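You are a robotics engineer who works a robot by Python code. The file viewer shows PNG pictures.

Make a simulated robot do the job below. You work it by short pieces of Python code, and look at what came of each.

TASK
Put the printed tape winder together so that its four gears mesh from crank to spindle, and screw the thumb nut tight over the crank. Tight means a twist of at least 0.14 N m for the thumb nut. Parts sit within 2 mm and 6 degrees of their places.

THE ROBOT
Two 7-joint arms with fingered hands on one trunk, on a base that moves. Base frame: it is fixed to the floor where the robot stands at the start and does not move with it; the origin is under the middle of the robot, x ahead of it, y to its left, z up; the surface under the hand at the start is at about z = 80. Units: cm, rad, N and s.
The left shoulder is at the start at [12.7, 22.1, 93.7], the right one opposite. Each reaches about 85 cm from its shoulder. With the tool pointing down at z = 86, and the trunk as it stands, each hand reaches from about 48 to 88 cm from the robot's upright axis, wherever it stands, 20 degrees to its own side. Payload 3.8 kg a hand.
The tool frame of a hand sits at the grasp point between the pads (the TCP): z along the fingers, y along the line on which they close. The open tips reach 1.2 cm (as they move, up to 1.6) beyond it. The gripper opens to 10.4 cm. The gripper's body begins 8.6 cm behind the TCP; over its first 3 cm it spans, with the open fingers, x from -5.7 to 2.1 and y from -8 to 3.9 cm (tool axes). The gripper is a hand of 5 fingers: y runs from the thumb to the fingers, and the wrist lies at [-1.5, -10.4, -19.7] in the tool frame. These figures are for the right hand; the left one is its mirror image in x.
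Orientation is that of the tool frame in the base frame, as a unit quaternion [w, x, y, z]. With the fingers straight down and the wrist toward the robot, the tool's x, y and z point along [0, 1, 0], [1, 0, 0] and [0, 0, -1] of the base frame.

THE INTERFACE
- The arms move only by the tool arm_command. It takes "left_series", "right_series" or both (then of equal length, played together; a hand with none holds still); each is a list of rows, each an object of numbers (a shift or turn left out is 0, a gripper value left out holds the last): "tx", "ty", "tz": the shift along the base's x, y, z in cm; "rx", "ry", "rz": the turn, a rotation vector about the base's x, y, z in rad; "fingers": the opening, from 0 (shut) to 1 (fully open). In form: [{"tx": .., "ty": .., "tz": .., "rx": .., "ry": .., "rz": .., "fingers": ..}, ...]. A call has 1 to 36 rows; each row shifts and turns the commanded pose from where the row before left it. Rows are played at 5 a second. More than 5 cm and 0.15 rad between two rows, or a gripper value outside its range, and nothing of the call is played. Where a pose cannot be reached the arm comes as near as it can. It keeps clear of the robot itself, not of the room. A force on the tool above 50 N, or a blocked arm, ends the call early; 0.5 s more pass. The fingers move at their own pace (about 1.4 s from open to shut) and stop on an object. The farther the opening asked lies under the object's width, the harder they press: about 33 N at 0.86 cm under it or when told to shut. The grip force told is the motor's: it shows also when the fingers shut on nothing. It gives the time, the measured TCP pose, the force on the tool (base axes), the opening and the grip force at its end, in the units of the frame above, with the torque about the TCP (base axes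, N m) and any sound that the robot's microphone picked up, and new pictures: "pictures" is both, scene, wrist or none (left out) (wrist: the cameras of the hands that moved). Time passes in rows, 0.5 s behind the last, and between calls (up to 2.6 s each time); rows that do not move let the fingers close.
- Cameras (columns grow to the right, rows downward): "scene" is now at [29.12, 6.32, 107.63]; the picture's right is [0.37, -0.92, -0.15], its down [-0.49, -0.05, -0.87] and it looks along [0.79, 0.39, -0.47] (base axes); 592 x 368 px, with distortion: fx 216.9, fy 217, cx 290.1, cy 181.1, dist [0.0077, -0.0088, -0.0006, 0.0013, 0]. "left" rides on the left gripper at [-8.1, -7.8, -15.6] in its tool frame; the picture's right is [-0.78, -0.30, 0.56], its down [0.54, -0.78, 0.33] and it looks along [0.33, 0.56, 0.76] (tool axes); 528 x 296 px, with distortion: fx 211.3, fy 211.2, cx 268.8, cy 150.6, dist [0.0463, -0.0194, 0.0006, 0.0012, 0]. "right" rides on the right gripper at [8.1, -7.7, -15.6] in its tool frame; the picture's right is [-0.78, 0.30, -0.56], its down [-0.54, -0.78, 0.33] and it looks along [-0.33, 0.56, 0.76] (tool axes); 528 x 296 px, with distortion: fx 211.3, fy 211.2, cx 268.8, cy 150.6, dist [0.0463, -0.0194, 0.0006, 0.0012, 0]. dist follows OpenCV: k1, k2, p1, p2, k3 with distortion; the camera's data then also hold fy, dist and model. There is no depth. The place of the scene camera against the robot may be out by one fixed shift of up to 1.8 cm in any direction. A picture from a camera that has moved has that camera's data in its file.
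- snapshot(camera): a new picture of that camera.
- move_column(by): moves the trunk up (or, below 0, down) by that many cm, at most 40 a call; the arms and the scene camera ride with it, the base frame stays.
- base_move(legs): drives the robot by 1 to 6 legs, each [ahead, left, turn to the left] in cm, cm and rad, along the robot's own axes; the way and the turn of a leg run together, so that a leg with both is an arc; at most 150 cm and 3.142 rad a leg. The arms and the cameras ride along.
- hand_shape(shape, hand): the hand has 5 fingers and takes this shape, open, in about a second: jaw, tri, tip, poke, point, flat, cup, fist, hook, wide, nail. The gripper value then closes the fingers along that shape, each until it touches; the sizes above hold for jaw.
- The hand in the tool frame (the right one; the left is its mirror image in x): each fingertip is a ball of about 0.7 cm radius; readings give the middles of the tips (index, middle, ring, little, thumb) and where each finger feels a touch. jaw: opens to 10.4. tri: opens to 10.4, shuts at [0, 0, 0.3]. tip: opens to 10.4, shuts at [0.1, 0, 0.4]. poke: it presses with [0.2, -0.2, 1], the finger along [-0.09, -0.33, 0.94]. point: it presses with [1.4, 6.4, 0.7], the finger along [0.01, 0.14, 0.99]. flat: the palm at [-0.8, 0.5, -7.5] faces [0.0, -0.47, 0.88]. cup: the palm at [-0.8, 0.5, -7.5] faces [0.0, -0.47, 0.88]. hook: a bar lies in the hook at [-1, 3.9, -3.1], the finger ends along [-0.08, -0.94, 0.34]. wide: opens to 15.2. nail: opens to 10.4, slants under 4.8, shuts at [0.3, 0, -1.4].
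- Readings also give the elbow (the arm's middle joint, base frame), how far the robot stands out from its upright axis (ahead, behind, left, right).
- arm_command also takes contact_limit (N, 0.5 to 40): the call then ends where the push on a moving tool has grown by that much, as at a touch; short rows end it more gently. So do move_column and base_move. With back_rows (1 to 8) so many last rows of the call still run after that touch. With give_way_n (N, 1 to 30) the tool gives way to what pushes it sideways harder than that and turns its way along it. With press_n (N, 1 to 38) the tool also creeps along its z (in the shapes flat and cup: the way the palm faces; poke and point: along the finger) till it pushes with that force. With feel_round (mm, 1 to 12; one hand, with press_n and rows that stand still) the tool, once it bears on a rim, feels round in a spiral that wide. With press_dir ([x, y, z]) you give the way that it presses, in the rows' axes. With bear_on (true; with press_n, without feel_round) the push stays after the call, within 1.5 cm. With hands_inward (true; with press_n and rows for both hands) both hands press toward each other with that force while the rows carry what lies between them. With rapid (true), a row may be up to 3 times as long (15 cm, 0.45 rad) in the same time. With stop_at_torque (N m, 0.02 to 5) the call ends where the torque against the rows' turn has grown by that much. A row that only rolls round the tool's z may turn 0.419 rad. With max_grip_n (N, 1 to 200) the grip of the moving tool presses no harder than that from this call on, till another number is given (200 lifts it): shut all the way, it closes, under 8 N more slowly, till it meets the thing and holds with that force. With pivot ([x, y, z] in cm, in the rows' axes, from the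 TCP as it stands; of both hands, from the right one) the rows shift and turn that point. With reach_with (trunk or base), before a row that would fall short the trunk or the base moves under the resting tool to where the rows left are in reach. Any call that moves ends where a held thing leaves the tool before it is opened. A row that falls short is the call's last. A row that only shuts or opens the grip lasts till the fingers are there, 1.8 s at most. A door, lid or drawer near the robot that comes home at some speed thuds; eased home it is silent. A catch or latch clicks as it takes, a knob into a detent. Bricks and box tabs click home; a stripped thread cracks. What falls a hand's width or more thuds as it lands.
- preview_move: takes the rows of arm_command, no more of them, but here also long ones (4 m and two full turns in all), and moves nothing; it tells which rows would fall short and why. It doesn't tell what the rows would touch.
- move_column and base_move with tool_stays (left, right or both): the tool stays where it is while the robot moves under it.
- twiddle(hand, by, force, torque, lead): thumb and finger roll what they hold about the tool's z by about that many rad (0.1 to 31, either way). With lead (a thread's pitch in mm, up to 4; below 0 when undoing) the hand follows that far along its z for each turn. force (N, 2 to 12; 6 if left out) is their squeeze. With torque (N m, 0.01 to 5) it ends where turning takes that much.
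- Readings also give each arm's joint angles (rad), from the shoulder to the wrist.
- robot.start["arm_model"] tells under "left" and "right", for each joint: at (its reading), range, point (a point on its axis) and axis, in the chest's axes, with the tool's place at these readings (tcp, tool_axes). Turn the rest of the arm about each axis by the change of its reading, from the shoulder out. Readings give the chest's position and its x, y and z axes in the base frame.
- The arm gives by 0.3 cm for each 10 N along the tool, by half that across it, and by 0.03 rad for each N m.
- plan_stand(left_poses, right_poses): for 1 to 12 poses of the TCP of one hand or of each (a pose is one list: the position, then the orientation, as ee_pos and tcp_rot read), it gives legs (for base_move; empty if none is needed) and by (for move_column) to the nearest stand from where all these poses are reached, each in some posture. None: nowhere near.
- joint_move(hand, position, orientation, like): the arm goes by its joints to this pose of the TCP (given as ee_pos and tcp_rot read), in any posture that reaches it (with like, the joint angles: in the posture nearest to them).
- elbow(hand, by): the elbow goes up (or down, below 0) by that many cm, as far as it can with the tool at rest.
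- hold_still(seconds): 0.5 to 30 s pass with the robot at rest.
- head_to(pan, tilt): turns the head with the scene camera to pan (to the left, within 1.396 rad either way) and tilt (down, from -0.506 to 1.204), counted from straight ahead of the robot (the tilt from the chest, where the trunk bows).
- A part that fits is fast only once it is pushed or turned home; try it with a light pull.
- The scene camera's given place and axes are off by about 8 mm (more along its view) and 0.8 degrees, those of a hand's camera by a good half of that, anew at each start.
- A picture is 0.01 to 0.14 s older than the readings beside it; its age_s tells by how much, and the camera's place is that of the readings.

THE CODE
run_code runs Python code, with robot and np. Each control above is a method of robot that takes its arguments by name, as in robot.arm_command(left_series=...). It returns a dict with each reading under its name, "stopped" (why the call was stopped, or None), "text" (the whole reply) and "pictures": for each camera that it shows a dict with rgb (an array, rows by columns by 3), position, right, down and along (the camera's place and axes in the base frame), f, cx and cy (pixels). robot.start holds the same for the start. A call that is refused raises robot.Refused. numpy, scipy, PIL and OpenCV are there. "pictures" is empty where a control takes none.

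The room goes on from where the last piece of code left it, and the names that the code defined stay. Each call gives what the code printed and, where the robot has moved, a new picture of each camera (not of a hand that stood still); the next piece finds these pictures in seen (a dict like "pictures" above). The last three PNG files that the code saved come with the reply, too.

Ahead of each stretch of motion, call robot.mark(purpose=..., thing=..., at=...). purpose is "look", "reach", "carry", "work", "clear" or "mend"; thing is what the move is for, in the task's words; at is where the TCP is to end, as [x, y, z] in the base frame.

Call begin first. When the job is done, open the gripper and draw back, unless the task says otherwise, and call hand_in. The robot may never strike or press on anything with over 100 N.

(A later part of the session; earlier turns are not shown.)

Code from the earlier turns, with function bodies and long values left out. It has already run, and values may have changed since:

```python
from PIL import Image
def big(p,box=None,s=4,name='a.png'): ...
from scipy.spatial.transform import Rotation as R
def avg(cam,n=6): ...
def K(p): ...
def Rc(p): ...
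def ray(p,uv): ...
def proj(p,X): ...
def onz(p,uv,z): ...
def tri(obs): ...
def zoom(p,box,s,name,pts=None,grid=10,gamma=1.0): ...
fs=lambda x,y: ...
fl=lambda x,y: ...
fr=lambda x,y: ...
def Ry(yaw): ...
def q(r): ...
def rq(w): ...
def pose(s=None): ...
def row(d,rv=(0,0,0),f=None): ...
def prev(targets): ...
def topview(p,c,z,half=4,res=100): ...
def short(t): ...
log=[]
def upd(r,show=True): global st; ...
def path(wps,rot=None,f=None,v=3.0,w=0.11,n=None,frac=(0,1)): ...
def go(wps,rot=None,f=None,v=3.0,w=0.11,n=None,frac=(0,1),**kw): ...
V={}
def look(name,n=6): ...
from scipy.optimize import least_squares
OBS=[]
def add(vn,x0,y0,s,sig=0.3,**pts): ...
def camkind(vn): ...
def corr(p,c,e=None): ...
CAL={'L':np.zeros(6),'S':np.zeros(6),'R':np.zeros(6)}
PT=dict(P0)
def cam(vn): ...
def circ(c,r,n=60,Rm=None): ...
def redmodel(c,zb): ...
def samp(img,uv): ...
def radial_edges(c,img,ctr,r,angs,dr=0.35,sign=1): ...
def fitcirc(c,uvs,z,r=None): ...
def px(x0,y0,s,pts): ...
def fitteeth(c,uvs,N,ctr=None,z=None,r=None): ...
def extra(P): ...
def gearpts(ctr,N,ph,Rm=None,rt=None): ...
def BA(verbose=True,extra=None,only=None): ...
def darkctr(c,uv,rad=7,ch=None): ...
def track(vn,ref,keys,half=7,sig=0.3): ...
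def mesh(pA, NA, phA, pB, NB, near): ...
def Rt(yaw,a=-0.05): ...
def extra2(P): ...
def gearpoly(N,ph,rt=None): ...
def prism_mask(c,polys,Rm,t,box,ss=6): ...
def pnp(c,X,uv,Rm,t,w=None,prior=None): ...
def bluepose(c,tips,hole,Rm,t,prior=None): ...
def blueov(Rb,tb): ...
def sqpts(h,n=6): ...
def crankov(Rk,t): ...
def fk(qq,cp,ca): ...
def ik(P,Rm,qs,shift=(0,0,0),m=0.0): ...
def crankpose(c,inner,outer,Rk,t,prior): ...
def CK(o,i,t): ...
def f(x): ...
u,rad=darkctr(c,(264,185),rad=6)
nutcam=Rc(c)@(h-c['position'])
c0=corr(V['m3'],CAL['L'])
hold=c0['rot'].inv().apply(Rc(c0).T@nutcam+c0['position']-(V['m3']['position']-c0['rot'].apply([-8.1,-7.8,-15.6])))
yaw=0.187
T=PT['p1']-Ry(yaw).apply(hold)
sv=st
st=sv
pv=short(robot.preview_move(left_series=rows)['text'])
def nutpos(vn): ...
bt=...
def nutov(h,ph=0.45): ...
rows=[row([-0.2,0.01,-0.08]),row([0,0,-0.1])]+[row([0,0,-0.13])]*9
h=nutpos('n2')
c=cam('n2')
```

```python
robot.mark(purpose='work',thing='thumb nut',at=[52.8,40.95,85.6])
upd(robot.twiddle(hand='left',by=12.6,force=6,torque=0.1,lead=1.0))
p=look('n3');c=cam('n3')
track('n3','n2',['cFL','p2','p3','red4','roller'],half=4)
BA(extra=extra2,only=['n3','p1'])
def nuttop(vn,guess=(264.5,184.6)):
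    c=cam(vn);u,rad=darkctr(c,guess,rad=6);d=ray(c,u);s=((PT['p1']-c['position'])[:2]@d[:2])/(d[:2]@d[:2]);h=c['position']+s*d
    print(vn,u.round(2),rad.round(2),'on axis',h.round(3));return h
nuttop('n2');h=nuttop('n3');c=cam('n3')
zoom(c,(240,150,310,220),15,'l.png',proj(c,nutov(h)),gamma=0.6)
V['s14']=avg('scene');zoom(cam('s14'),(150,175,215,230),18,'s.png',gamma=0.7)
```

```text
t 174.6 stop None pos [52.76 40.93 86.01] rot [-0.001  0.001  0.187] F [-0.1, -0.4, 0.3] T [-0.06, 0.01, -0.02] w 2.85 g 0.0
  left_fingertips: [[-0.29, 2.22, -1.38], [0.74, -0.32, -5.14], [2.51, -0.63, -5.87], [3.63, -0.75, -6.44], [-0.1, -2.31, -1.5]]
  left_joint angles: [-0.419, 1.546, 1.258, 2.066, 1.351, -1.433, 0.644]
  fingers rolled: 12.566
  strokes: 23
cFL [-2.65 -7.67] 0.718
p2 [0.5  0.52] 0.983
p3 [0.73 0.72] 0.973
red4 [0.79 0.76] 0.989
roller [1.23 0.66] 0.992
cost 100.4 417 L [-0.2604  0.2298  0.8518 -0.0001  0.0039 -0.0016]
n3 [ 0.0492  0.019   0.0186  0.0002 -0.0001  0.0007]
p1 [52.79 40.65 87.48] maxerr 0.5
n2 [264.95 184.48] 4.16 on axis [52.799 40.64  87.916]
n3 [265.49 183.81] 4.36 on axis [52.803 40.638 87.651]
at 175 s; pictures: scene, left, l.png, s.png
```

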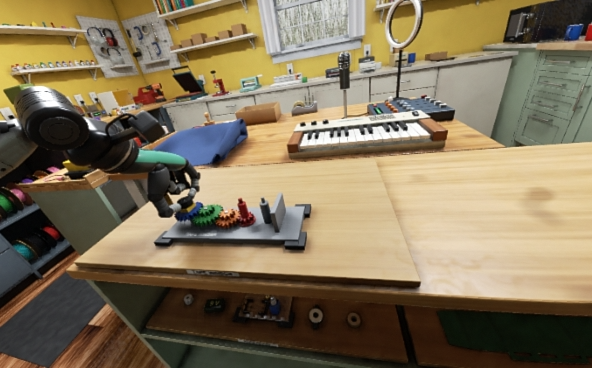

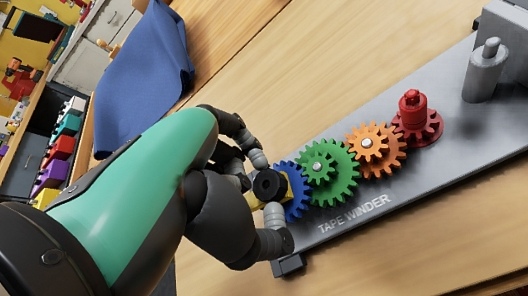

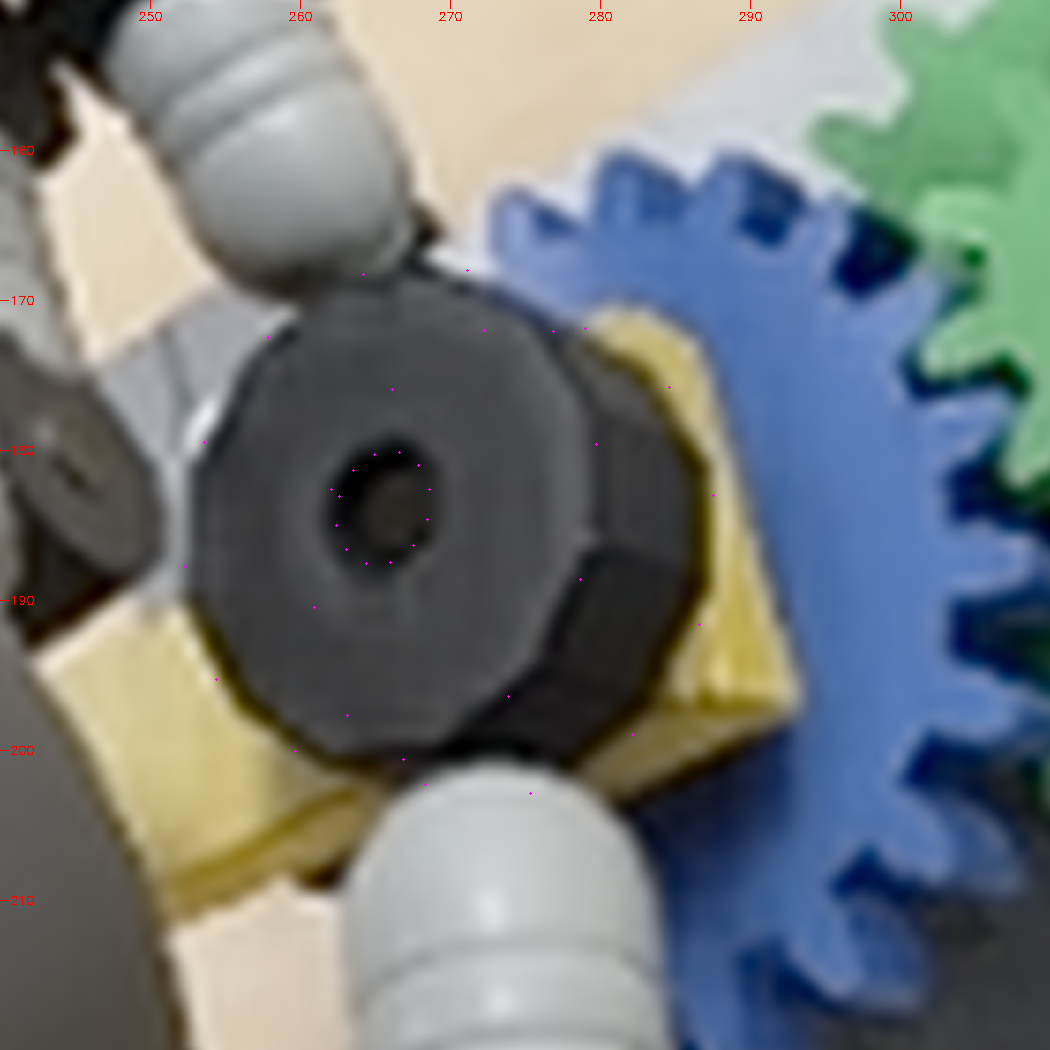

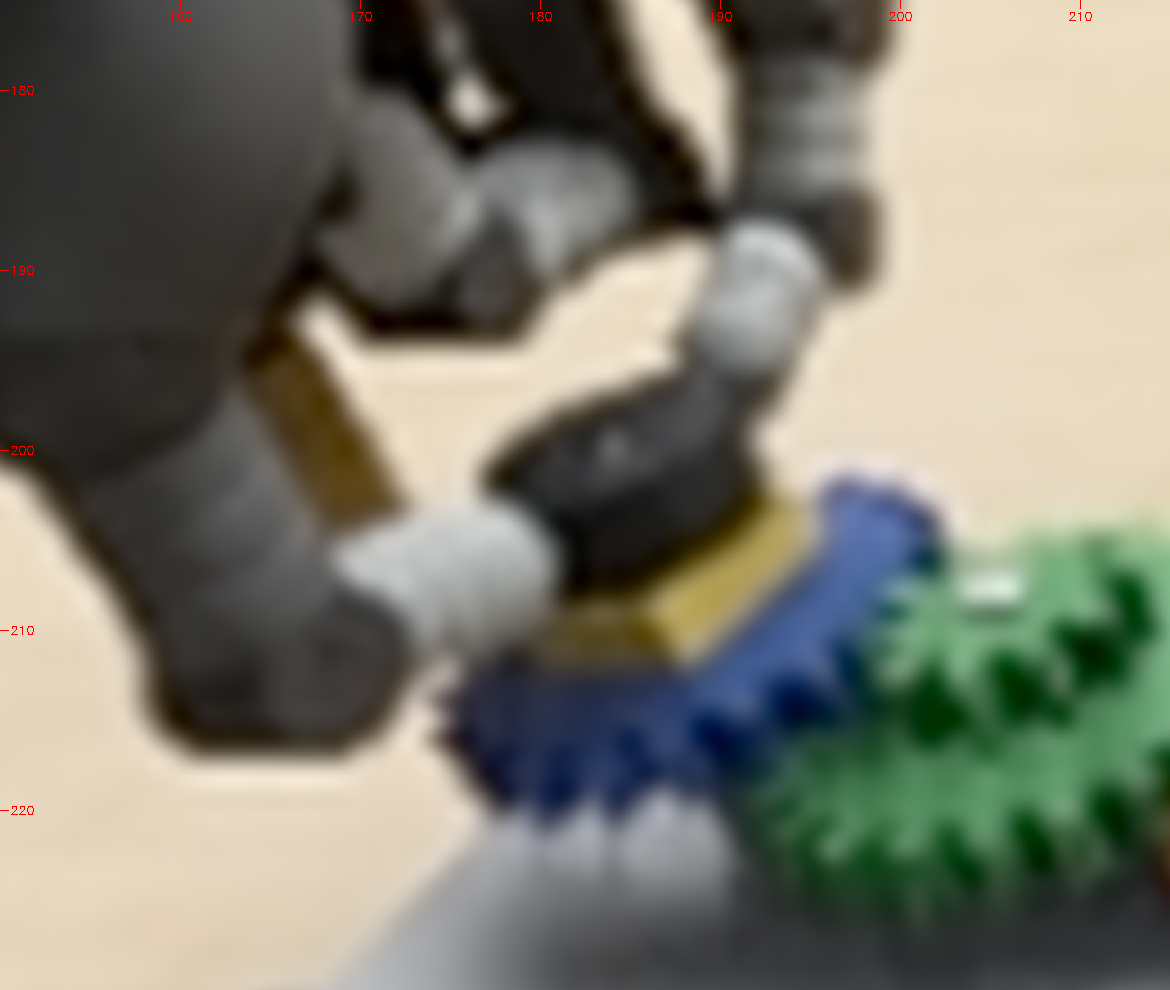

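```python
upd(robot.twiddle(hand='left',by=16,force=8,torque=0.19,lead=1.3))
print(st['text'][-600:])
p=look('n4');c=cam('n4')
track('n4','n3',['p2','p3','red4','roller'],half=4)
BA(extra=extra2,only=['n4','p1'])
c=cam('n4')
zoom(c,(240,150,310,220),15,'l.png',proj(c,circ(PT['p1'],0.22,12)),gamma=0.6)
V['s15']=avg('scene');zoom(cam('s15'),(150,175,215,230),18,'s.png',gamma=0.7)
```

```text
t 245.5 stop the twist at the wrist rose to the torque asked for pos [52.82 41.08 85.8 ] rot [-0.003  0.     0.171] F [0.5, 0.1, 0.4] T [-0.01, 0.0, 0.02] w 4.38 g 0.0
  left_fingertips: [[-0.03, 2.92, -1.42], [0.8, -0.36, -4.78], [2.44, -0.66, -5.64], [3.6, -0.81, -6.26], [-0.04, -2.96, -1.48]]
  left_joint angles: [-0.403, 1.534, 1.239, 2.066, 1.356, -1.419, 0.618]
  fingers rolled: 15.882
  strokes: 30
  stopped: the twist at the wrist rose to the torque asked for
_fingertips: [[0.58, 5.83, 0.29], [-1.07, 5.9, 0.4], [-2.8, 5.98, -0.06], [-4.33, 5.65, -1.89], [-0.06, -5.94, 0.21]]
right_joint angles: [2.628, 0.431, -1.129, 1.677, -1.539, 1.997, -1.887]
right_elbow: [34.47, -31.85, 110.25]
trunk travel left (down, up): [-4.6, 41.1]
robot x, y, heading: [-0.1, 0.04, -0.0]
stands out: [59.7, 31.8, 59.1, 37.7]
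chest position: [8.6, 1.31, 94.96]
chest axes: [[0.9092, -0.0057, -0.4164], [0.0, 0.9999, -0.0138], [0.4164, 0.0125, 0.9091]]
head pan, tilt: [0.414, 0.099]
fingers rolled: 15.882
strokes: 30
stopped: the twist at the wrist rose to the torque asked for
p2 [ 0.81 -0.75] 0.969
p3 [ 1.18 -0.81] 0.972
red4 [ 1.87 -1.02] 0.988
roller [ 2.8  -2.23] 0.99
cost 102.6 425 L [-0.2591  0.2284  0.8561 -0.      0.004  -0.0016]
n4 [ 0.0016  0.0913 -0.0524  0.0011  0.0005  0.0007]
p1 [52.79 40.64 87.48] maxerr 0.5
at 246 s; pictures: scene, left, l.png, s.png
```

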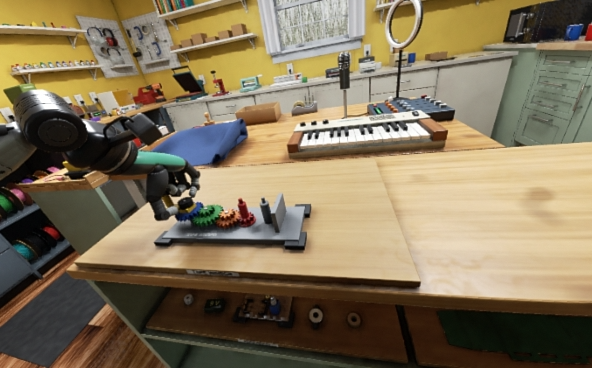

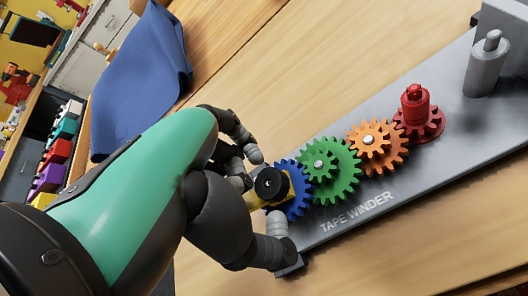

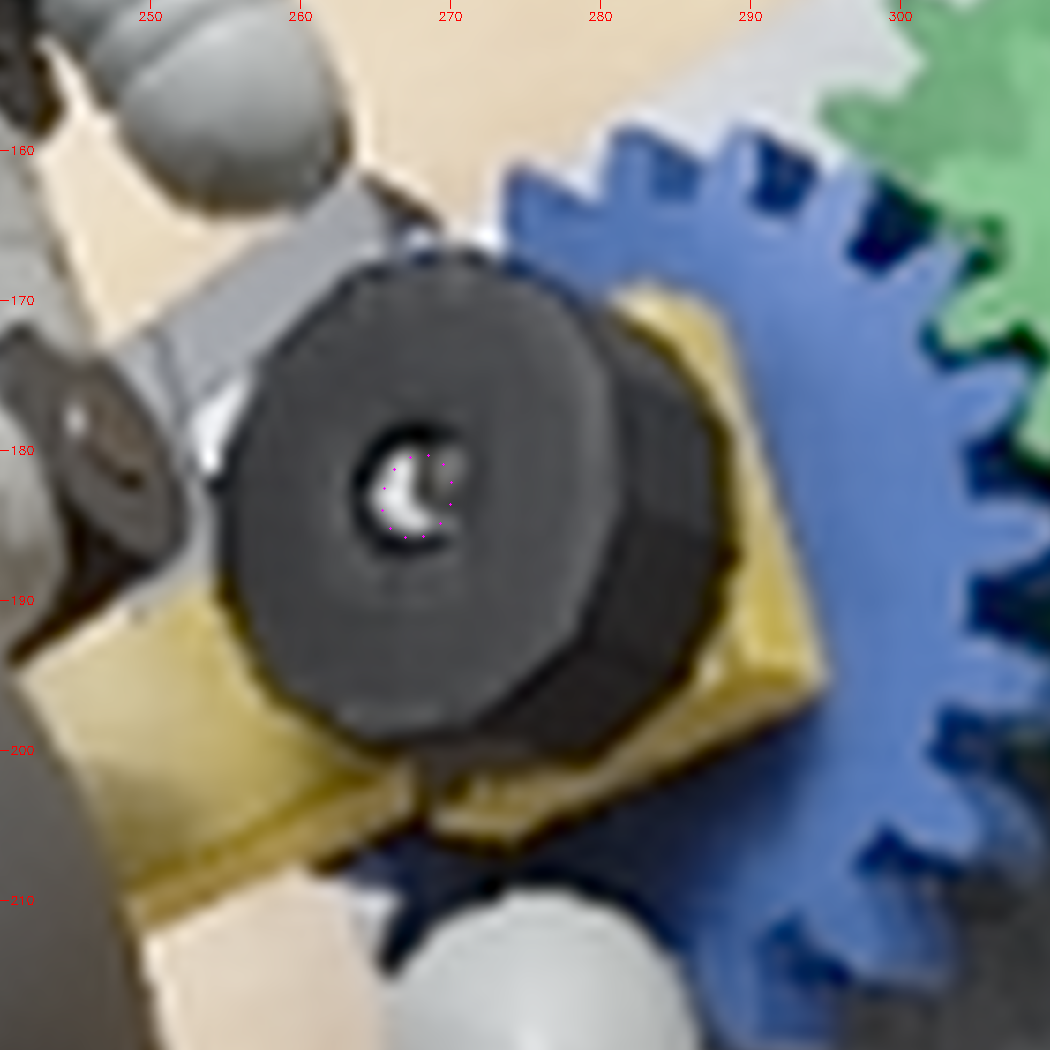

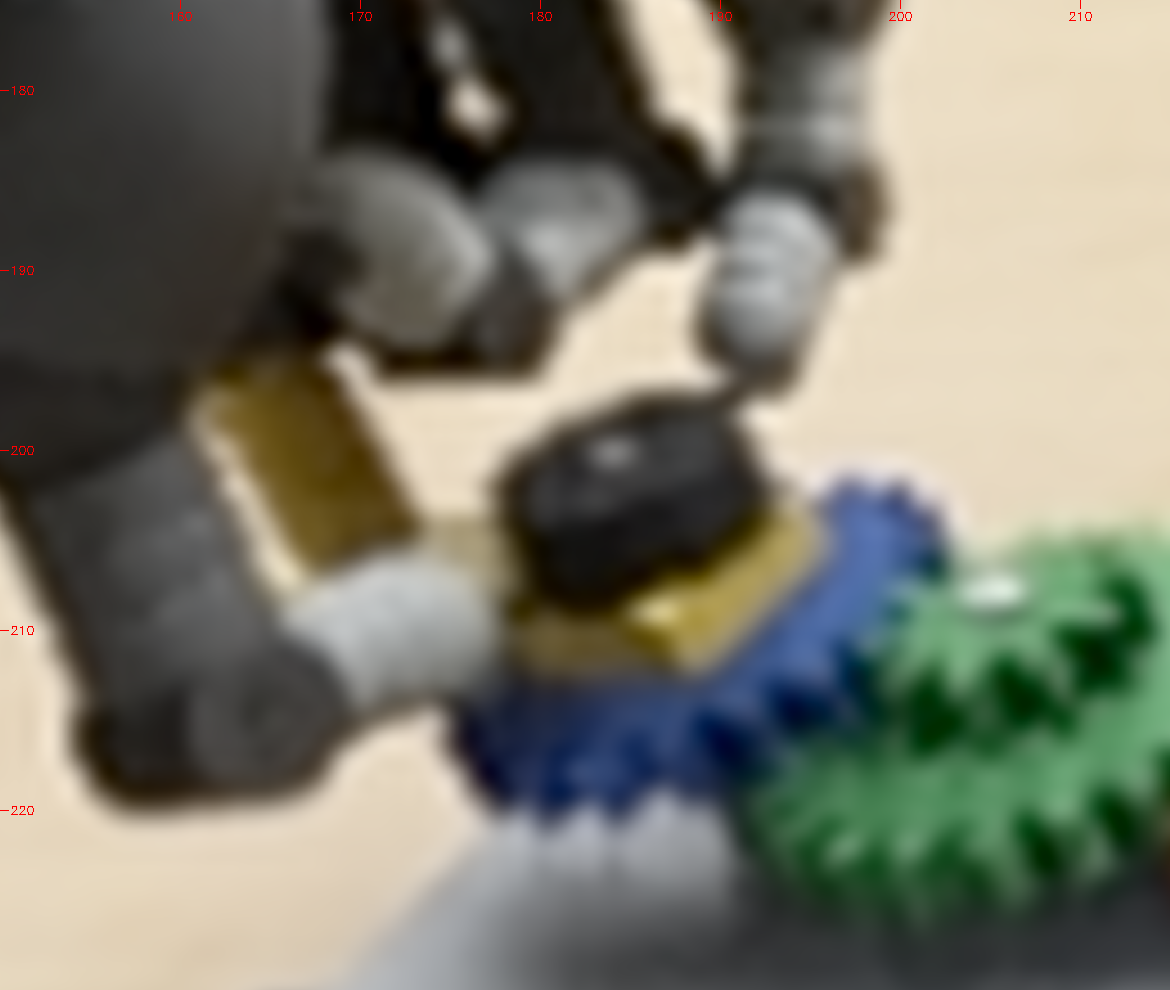

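```python
def nutfit(vn,top,bot,z0=87.5):
    c=cam(vn);ctr=np.r_[PT['p1'][:2],z0]
    X=np.array([onz(c,u,z0) for u in top]);a=np.arctan2(X[:,1]-ctr[1],X[:,0]-ctr[0]);ph=np.angle(np.exp(12j*a).sum())/12;k=np.round((a-ph)/(np.pi/6))
    Xb=np.array([onz(c,u,z0-1.15) for u in bot]);kb=np.round((np.arctan2(Xb[:,1]-ctr[1],Xb[:,0]-ctr[0])-ph)/(np.pi/6))
    def f(x):
        m=lambda k,z:np.c_[ctr[0]+x[3]*np.cos(x[2]+k*np.pi/6),ctr[1]+x[3]*np.sin(x[2]+k*np.pi/6),np.full(len(k),z)]
        return np.r_[(proj(c,m(k,x[0]))-top).ravel(),(proj(c,m(kb,x[1]))-bot).ravel()]
    so=least_squares(f,[z0,z0-1.15,ph,1.32]);print(vn,'top,bottom,phase,r',so.x.round(3),np.std(so.fun).round(2));return so.x
x4=nutfit('n4',px(240,150,15,[(455,248),(355,270),(272,352),(215,480),(218,600),(272,700),(548,292),(610,385),(622,510),(578,635),(478,722)]),px(240,150,15,[(665,335),(722,425),(738,555),(690,672),(600,755)]))
c=cam('n4');MK=CK(1.14,0.745,0.72);MK['Cb']=(-1.14,1.14,-0.72)
ok=dict(A=(645,283),Ab=(722,305),B=(765,675),Bb=(832,688),C=(432,815),Cb=(515,848))
print([np.round(x.as_rotvec() if isinstance(x,R) else x,3) for x in pnp(c,np.array([MK[k] for k in ok]),px(240,150,15,ok.values()),R.from_rotvec([0,0,0.09]),np.r_[PT['p1'][0],PT['p1'][1]+0.03,86.2],prior=np.array([15,15,0,0,0,0]))])
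zoom(c,(240,150,310,220),15,'l.png',proj(c,np.vstack([nutov(np.r_[PT['p1'][:2],x4[0]],x4[2])])),gamma=0.5)
a=V['s14']['rgb'];b=V['s15']['rgb'];d=V['s12']['rgb']
for nm,v in (('s.png','s15'),('r.png','s12')):
    cs=cam(v);X=crankov(R.from_rotvec([0,0,0.08]),np.r_[PT['p1'][:2],86.1]);zoom(cs,(155,188,210,226),22,nm,proj(cs,np.vstack([X,circ(PT['p2'],0.3,12)])),gamma=0.7)
```

```text
n4 top,bottom,phase,r [87.529 86.394  0.122  1.304] 0.31
[array([-0.102, -0.026,  0.054]), array([52.774, 40.689, 86.195]), np.float64(0.303), array([0.02 , 0.023, 0.049, 0.024, 0.026, 0.015])]
at 246 s; pictures: l.png, s.png, r.png
```

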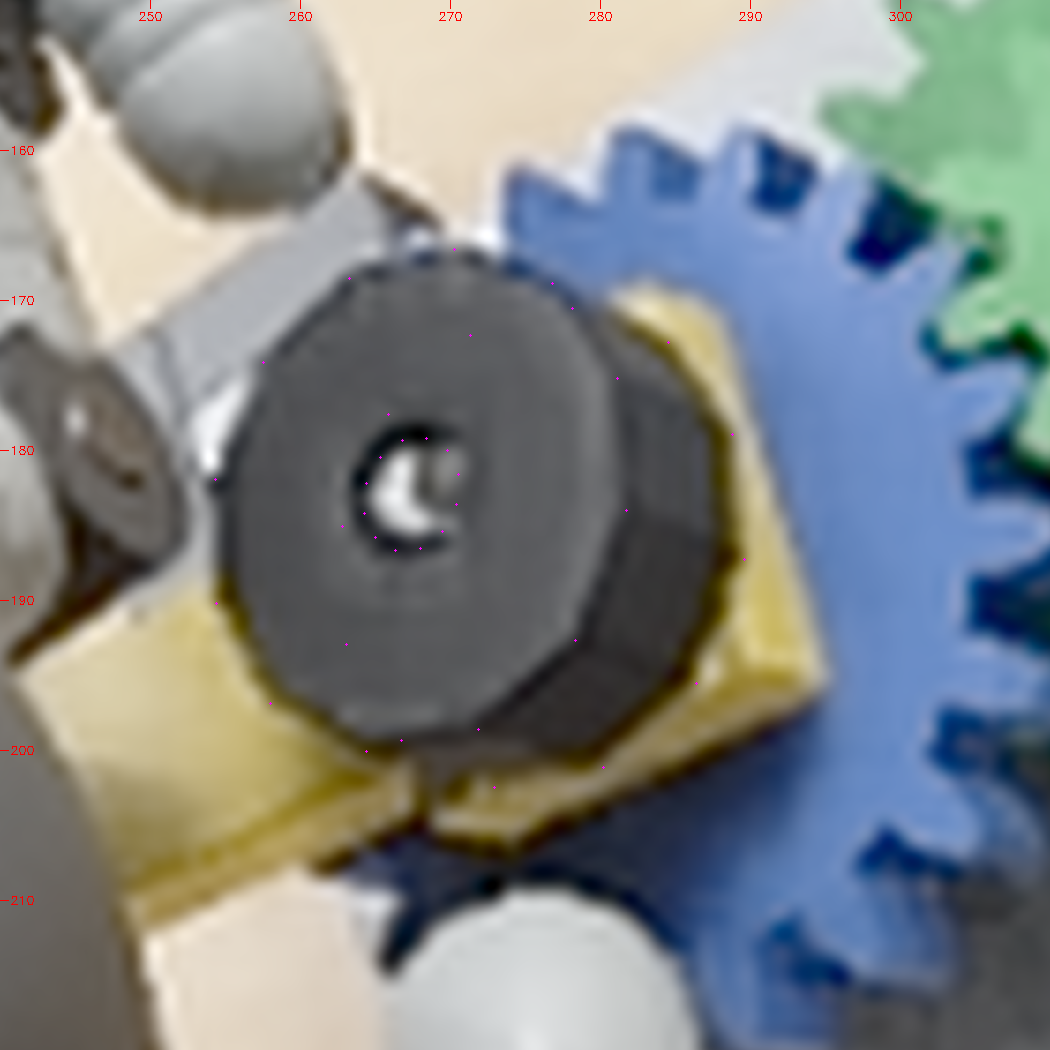

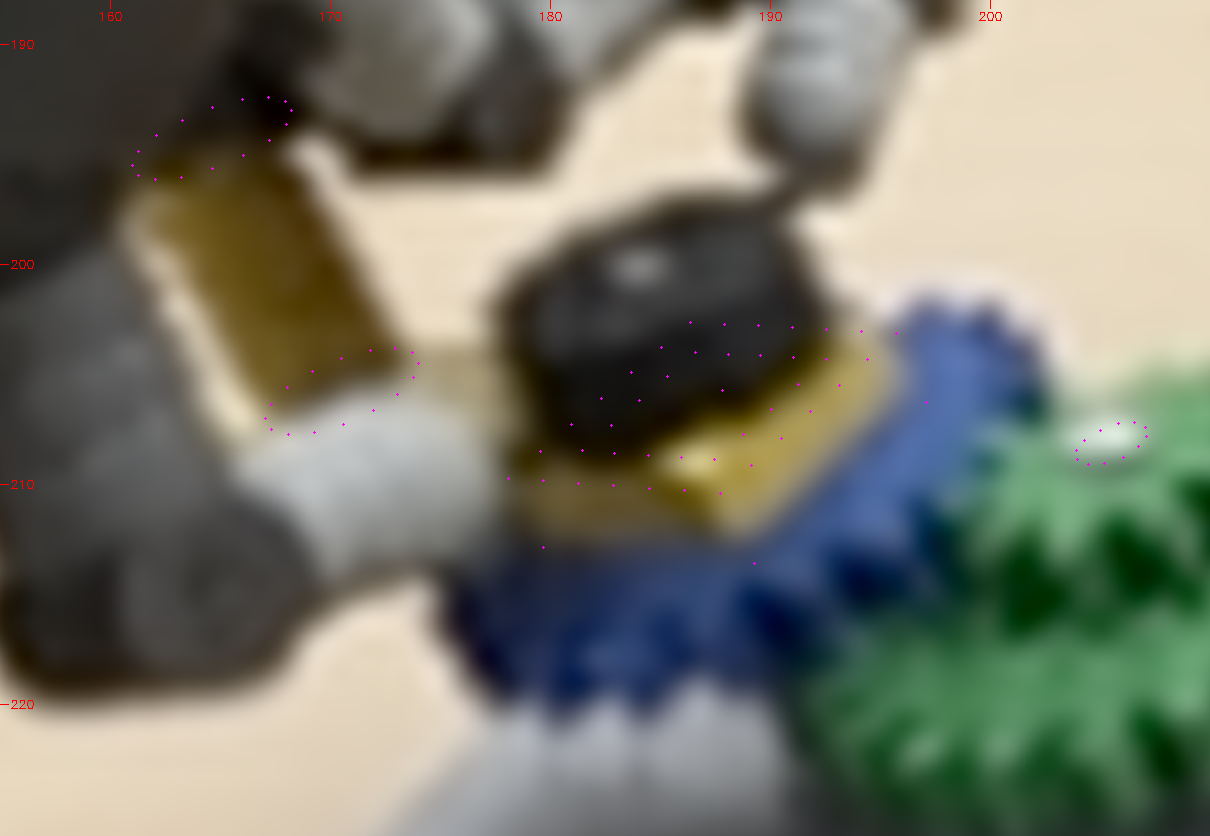

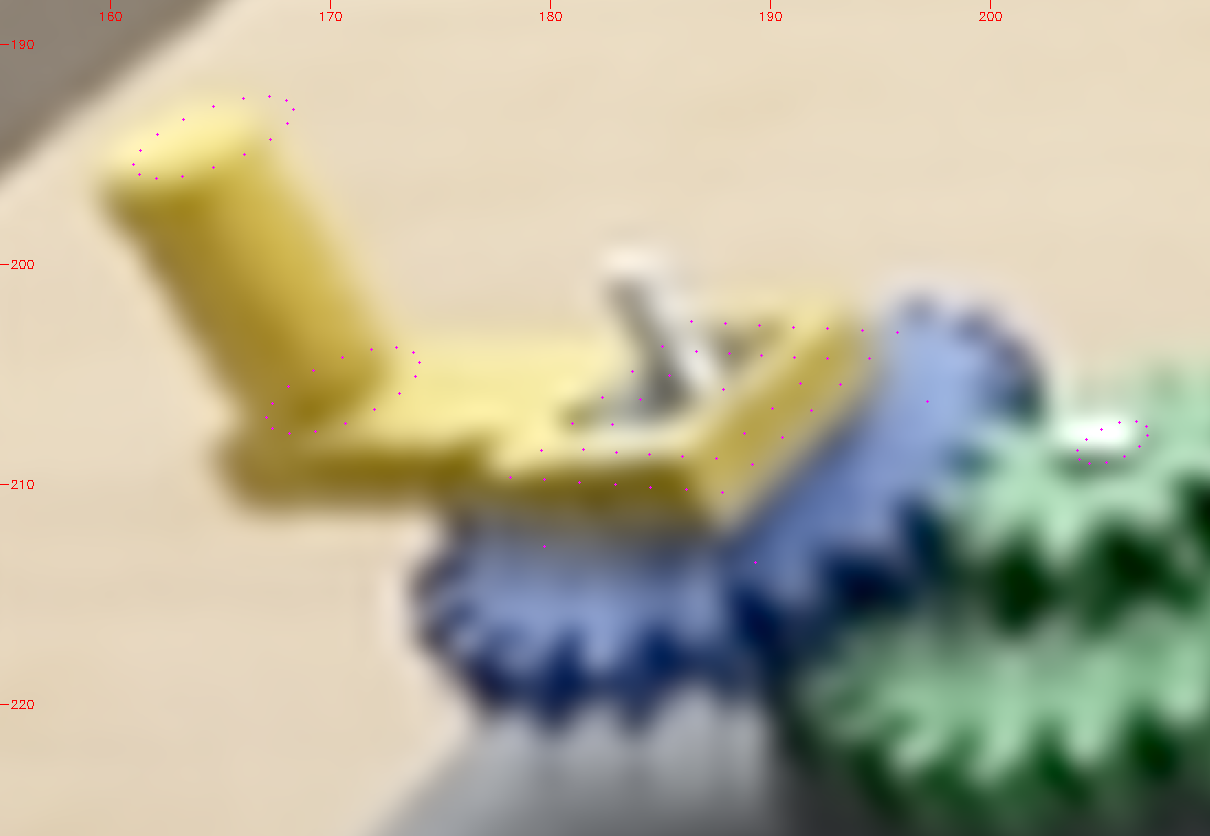

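```python
c=cam('n4');c0=corr(V['n4'],CAL['L']);n=np.r_[PT['p1'][:2],87.53];nc=Rc(c)@(n-c['position'])
nt=c0['rot'].inv().apply(Rc(c0).T@nc+c0['position']-(V['n4']['position']-c0['rot'].apply([-8.1,-7.8,-15.6])));print('nut in tool',nt)
d=c0['rot'].apply([nt[0]+0.22,nt[1]+0.15,0])*0.8;print(d)
robot.mark(purpose='work',thing='thumb nut',at=[52.8,40.95,85.8])
upd(robot.arm_command(left_series=[row([d[0],d[1],0],f=0.3),row([0,0,0],f=0.0),row([0,0,0]),row([0,0,0])],max_grip_n=20))
```

```text
nut in tool [-0.54126701 -0.14227552 -1.72602042]
[ 0.04990872 -0.25219591  0.0007228 ]
t 247.6 stop None pos [52.77 40.91 85.88] rot [-0.006  0.     0.174] F [-1.5, 4.5, 0.8] T [-0.04, -0.05, 0.15] w 1.96 g 20.1
  left_mean force: [-0.31, 2.53, 0.82]
  left_fingertips: [[-0.44, 1.67, -1.24], [0.82, -0.39, -5.51], [2.58, -0.65, -6.35], [3.65, -0.82, -6.81], [-0.24, -1.91, -1.51]]
  left_touch: [[-0.54, 1.26, -0.91], -, -, -, [-0.41, -1.36, -1.2]]
  left_joint angles: [-0.403, 1.538, 1.239, 2.068, 1.354, -1.421, 0.628]
  left joints allow a turn about the tool's z of: [3.142, -2.793]
at 248 s; pictures: scene, left
```

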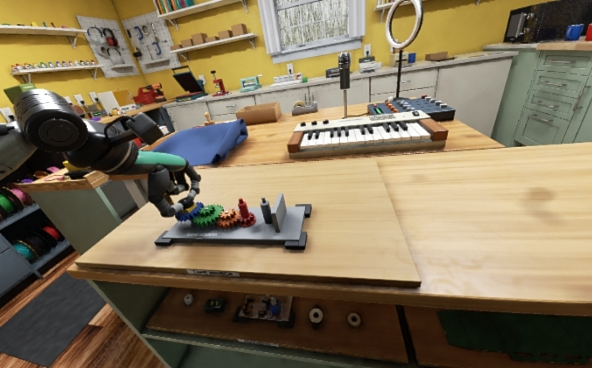

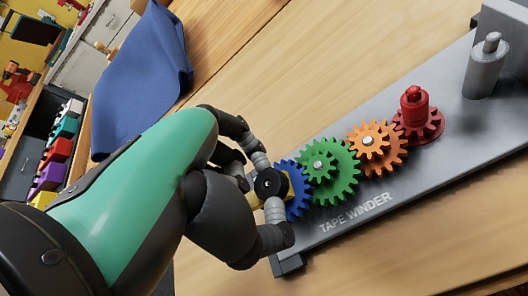

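```python
p=look('n5')
pv=(pose()[1].apply([-0.4,-0.14,0])).tolist()
upd(robot.arm_command(left_series=[row([0,0,0],[0,0,-0.006])]*24+[row([0,0,0])]*3,stop_at_torque=0.07,pivot=pv))
ts=[]
for i in range(8):
    r=robot.snapshot(camera='left');ts.append(r.get('left_ft_torque'))
print(ts)
p=look('n6')
a=np.hstack([V['n5']['rgb'][150:220,240:310],V['n6']['rgb'][150:220,240:310]]);zoom(dict(rgb=a),(0,0,140,70),11,'l.png',gamma=0.55,grid=0)
```

```text
t 253.5 stop None pos [52.83 40.88 85.97] rot [-0.007  0.004  0.042] F [-0.8, 5.6, 1.3] T [-0.04, -0.04, 0.16] w 1.98 g 19.8
  left_mean force: [0.11, 5.85, 2.19]
  left_fingertips: [[-0.44, 1.67, -1.24], [0.8, -0.3, -5.82], [2.48, -0.37, -6.57], [3.71, -0.5, -6.99], [-0.41, -1.92, -1.5]]
  left_touch: [[-0.31, 1.34, -0.83], -, -, -, [-0.5, -1.43, -1.05]]
  left_joint angles: [-0.391, 1.525, 1.23, 2.037, 1.433, -1.377, 0.466]
  left joints allow a turn about the tool's z of: [2.967, -2.793]
[None, None, None, None, None, None, None, None]
at 254 s; pictures: scene, left, l.png
```

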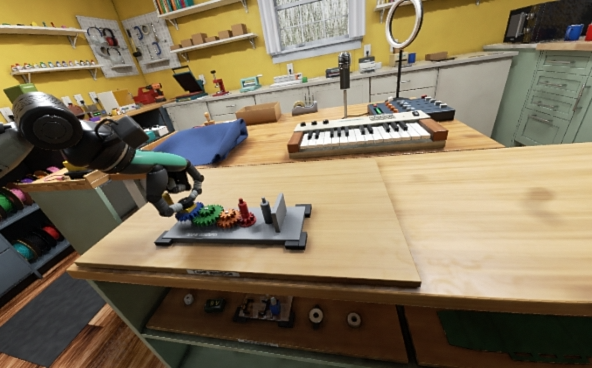

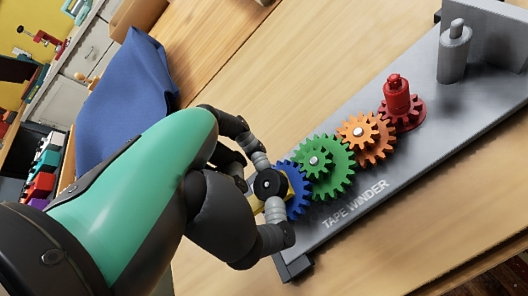

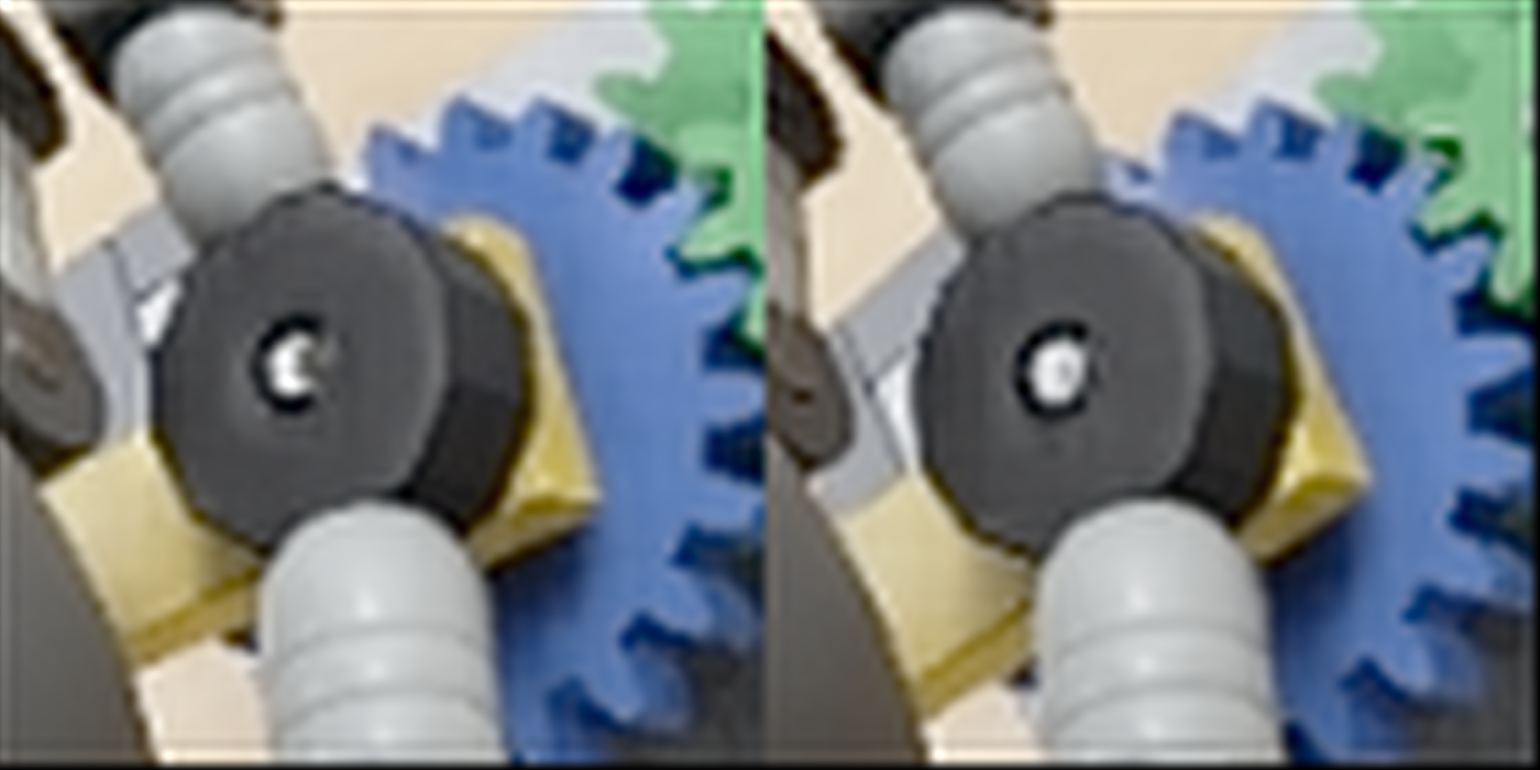

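```python
print([ (r['clock'],l) for r in log for l in r['text'].split('\n') if 'sound' in l.lower() or 'crack' in l.lower() or 'click' in l.lower() or 'thud' in l.lower()])
for v in('n5','n6'):track(v,'n4' if v=='n5' else 'k2',['p2','p3','red4','roller'],half=4)
BA(extra=extra2,only=['n5','n6'])
r=upd(robot.hold_still(seconds=1.5));print([l for l in r['text'].split('\n') if 'mean' in l or 'torque' in l])
zoom(cam('n5'),(245,158,300,210),18,'l.png',gamma=0.45)
zoom(cam('n6'),(245,158,300,210),18,'r.png',gamma=0.45)
```

```text
[]
p2 [ 2.38 -0.84] 0.975
p3 [ 2.78 -0.96] 0.982
red4 [ 3.58 -0.98] 0.99
roller [ 3.94 -1.63] 0.985
p2 [2.17 0.41] 0.973
p3 [2.54 0.44] 0.989
red4 [3.22 0.72] 0.986
roller [ 3.91 -0.3 ] 0.989
cost 110.2 441 L [-0.2664  0.2266  0.8661  0.0002  0.0038 -0.0013]
n5 [-0.0098  0.1761  0.0452 -0.0002  0.     -0.0002]
n6 [0.1043 0.1175 0.043  0.0005 0.0001 0.0011]
t 255.0 stop None pos [52.83 40.88 85.97] rot [-0.007  0.004  0.042] F [0.1, 5.9, 2.2] T [-0.08, -0.04, 0.14] w 1.98 g 20.3
  left_mean force: [0.08, 6.11, 2.28]
  left_fingertips: [[-0.44, 1.67, -1.24], [0.8, -0.3, -5.82], [2.48, -0.37, -6.57], [3.71, -0.5, -6.99], [-0.41, -1.92, -1.5]]
  left_touch: [[-0.32, 1.25, -0.89], -, -, -, [-0.52, -1.51, -1.15]]
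  left_joint angles: [-0.391, 1.525, 1.23, 2.037, 1.433, -1.377, 0.466]
['left_mean force: [0.08, 6.11, 2.28]', 'left_ft_torque: [-0.08, -0.04, 0.14]', 'right_mean force: [-0.09, -0.12, -0.1]', 'right_ft_torque: [-0.01, 0.0, -0.03]']
at 255 s; pictures: scene, l.png, r.png
```

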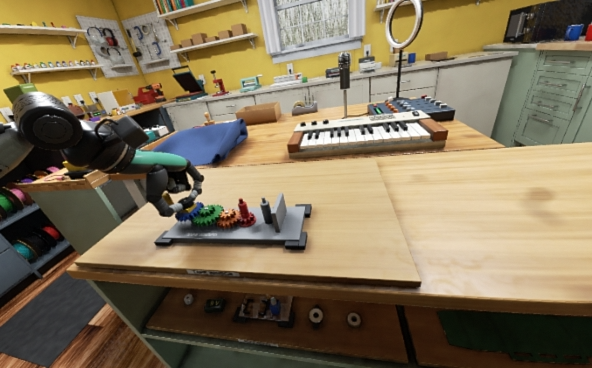

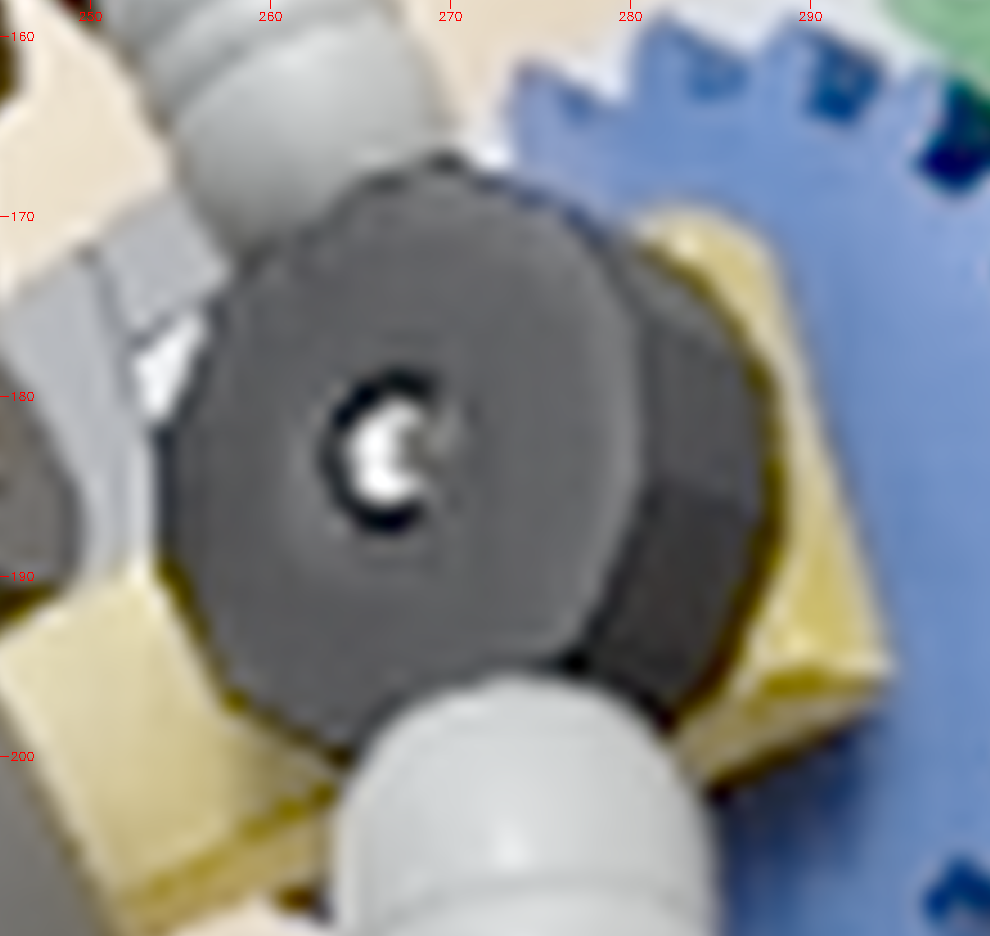

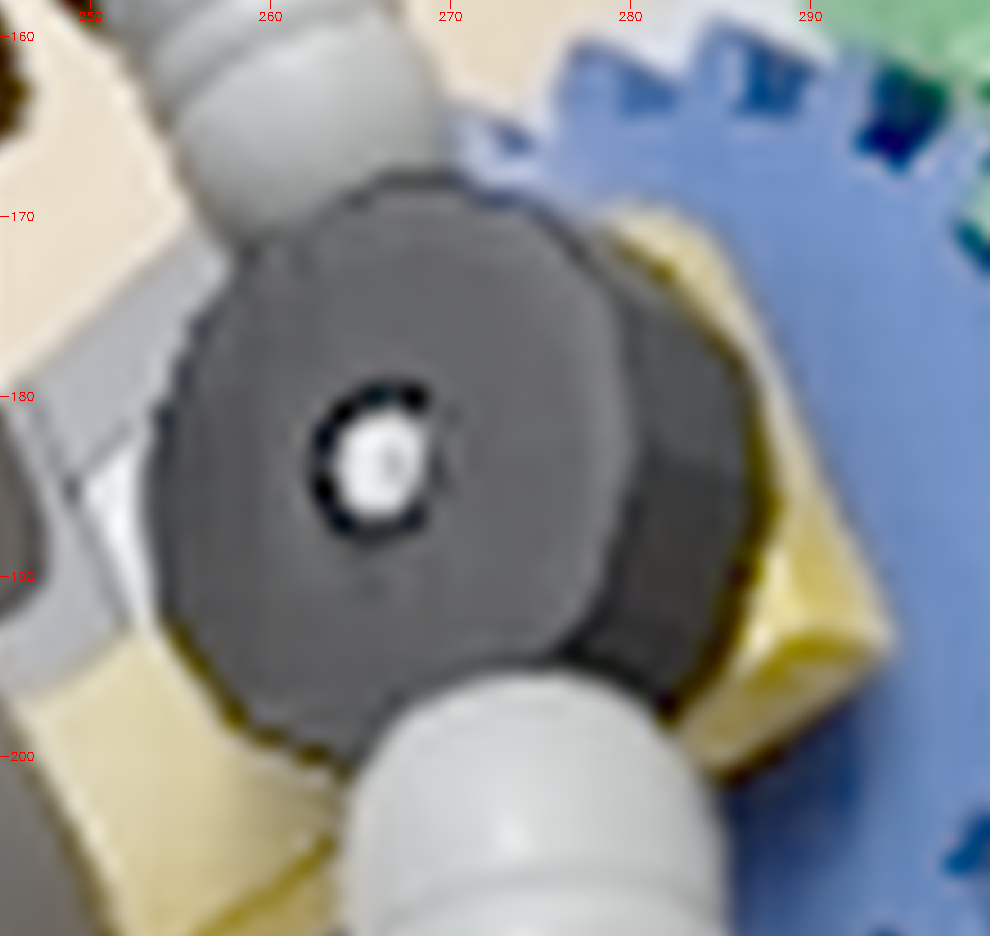

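```python
def nutphase(vn):
    c=cam(vn);ctr=np.r_[PT['p1'][:2],87.53];im=c['rgb'].mean(2)
    angs=np.radians(np.r_[np.linspace(35,150,70)])+c['rot'].as_euler('zyx')[0]*0
    uv=radial_edges(c,im,ctr,1.29,angs,dr=0.2,sign=1)
    X=np.array([onz(c,u,87.53) for u in uv])[:,:2]
    best=[]
    for ph in np.linspace(0,np.pi/6,27):
        def f(x):
            d=X-ctr[:2]-x[:2];a=np.arctan2(d[:,1],d[:,0]);loc=(a-ph)%(np.pi/6)-np.pi/12
            return np.r_[np.linalg.norm(d,axis=1)*np.cos(loc)-x[2],x[:2]*0.3]
        so=least_squares(f,[0,0,1.27],loss='soft_l1',f_scale=0.01);best.append((so.cost,ph))
    return np.round(min(best),4),np.round(max(best),4)
for v in('n4','n5','n6'):print(v,nutphase(v))
print(nutfit('n5',px(245,158,18,[(440,152),(335,182),(155,425),(160,570),(228,708),(560,208),(630,335),(645,480),(592,640)]),px(245,158,18,[(700,268),(772,378),(783,520),(725,680)])))
print(nutfit('n6',px(245,158,18,[(395,172),(205,300),(143,455),(158,610),(235,722),(520,192),(615,290),(640,450),(602,605)]),px(245,158,18,[(745,345),(775,495),(735,650)])))
ims=[(255*(topview(dict(cam(v),rgb=V[v]['rgb']),PT['p1'],87.53,2.2,110)/255.)**0.5).astype('uint8') for v in('n4','n5','n6')]
Image.fromarray(np.hstack(ims)).save('l.png')
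```

```text
n4 (array([0.0052, 0.1007]), array([0.0144, 0.3424]))
n5 (array([0.0048, 0.1208]), array([0.0138, 0.3625]))
n6 (array([0.0046, 0.1208]), array([0.0098, 0.4028]))
n5 top,bottom,phase,r [87.534 86.412  0.109  1.326] 0.41
[87.53413282 86.41167248  0.10915777  1.32560028]
n6 top,bottom,phase,r [87.534 86.415  0.099  1.326] 0.65
[87.53427583 86.41474494  0.09886023  1.32592364]
at 255 s; pictures: l.png
```

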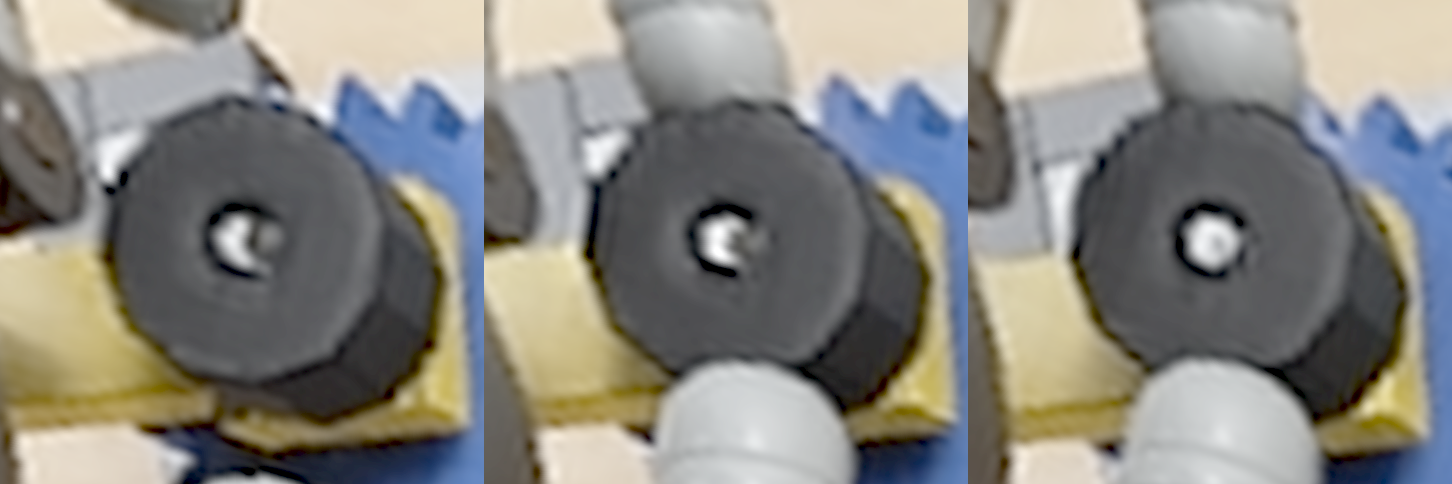

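```python
print(pose())
print(st['text'][:1500] if 'text' in st else st)
```

```text
(array([52.83, 40.88, 85.97]), Rotation.from_matrix(array([[-0.042428  ,  0.99909115, -0.00409132],
                            [ 0.99907515,  0.042398  , -0.00715882],
                            [-0.00697885, -0.00439128, -0.99996601]])))
clock: 255.0
left_ee_pos: [52.83, 40.88, 85.97]
left_tcp_rot: [0.001, 0.692, 0.722, -0.004]
left_wrist_force: [0.1, 5.9, 2.2]
left_mean force: [0.08, 6.11, 2.28]
left_ft_torque: [-0.08, -0.04, 0.14]
left_gripper_width: 1.98
left_grip_force: 20.3
left_shape: nail
left_fingertips: [[-0.44, 1.67, -1.24], [0.8, -0.3, -5.82], [2.48, -0.37, -6.57], [3.71, -0.5, -6.99], [-0.41, -1.92, -1.5]]
left_touch: [[-0.32, 1.25, -0.89], -, -, -, [-0.52, -1.51, -1.15]]
left_joint angles: [-0.391, 1.525, 1.23, 2.037, 1.433, -1.377, 0.466]
left_elbow: [14.85, 51.29, 93.58]
right_ee_pos: [45.69, -1.29, 109.34]
right_tcp_rot: [0.003, 0.708, 0.706, -0.001]
right_wrist_force: [0.1, 0.4, 0.4]
right_mean force: [-0.09, -0.12, -0.1]
right_ft_torque: [-0.01, 0.0, -0.03]
right_gripper_width: 10.34
right_grip_force: 0.0
right_shape: jaw
right_fingertips: [[0.58, 5.83, 0.29], [-1.07, 5.9, 0.4], [-2.8, 5.98, -0.06], [-4.33, 5.65, -1.89], [-0.06, -5.94, 0.21]]
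right_joint angles: [2.628, 0.431, -1.129, 1.677, -1.539, 1.997, -1.887]
right_elbow: [34.52, -32.08, 110.34]
trunk travel left (down, up): [-4.6, 41.1]
robot x, y, heading: [-0.1, 0.04, -0.0]
stands out: [58.8, 31.8, 59.1, 37.6]
chest position: [8.54, 1.4, 94.95]
chest axes: [[0.9093, -0.006, -0.4162], [0.0, 0.9999, -0.0145], [0.4162, 0.0132, 0.9092]]
head pan, tilt: [0.414, 0.099]
at 255 s; pictures: none, as the robot has not moved
```

```python
robot.mark(purpose='clear',thing='thumb nut',at=[44.5,48.5,91.5])
rows=[row((0,0,0),f=0.40),row((0,0,0),f=0.40)]+path([[52.83,40.88,88.5],[52.4,41.2,90.6],[49.5,44,91.5],[44.5,48.5,91.5]],None,0.40,v=2.0)
print(len(rows)); print(short(robot.preview_move(left_series=rows)['text']))
for r in rows: print({k:round(v,2) for k,v in r.items() if k in('tx','ty','tz')})
```

```text
14
every row is in reach
{'tx': 0.0, 'ty': 0.0, 'tz': 0.0}
{'tx': 0.0, 'ty': 0.0, 'tz': 0.0}
{'tx': 0.0, 'ty': 0.0, 'tz': 0.44}
{'tx': 0.0, 'ty': 0.0, 'tz': 0.98}
{'tx': -0.02, 'ty': 0.01, 'tz': 1.53}
{'tx': -0.36, 'ty': 0.27, 'tz': 1.61}
{'tx': -0.82, 'ty': 0.75, 'tz': 0.56}
{'tx': -1.3, 'ty': 1.28, 'tz': 0.34}
{'tx': -1.24, 'ty': 1.18, 'tz': 0.07}
{'tx': -1.18, 'ty': 1.09, 'tz': 0.0}
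{'tx': -1.2, 'ty': 1.09, 'tz': 0.0}
{'tx': -1.14, 'ty': 1.01, 'tz': 0.0}
{'tx': -0.74, 'ty': 0.65, 'tz': 0.0}
{'tx': -0.33, 'ty': 0.29, 'tz': 0.0}
at 255 s; pictures: scene
```

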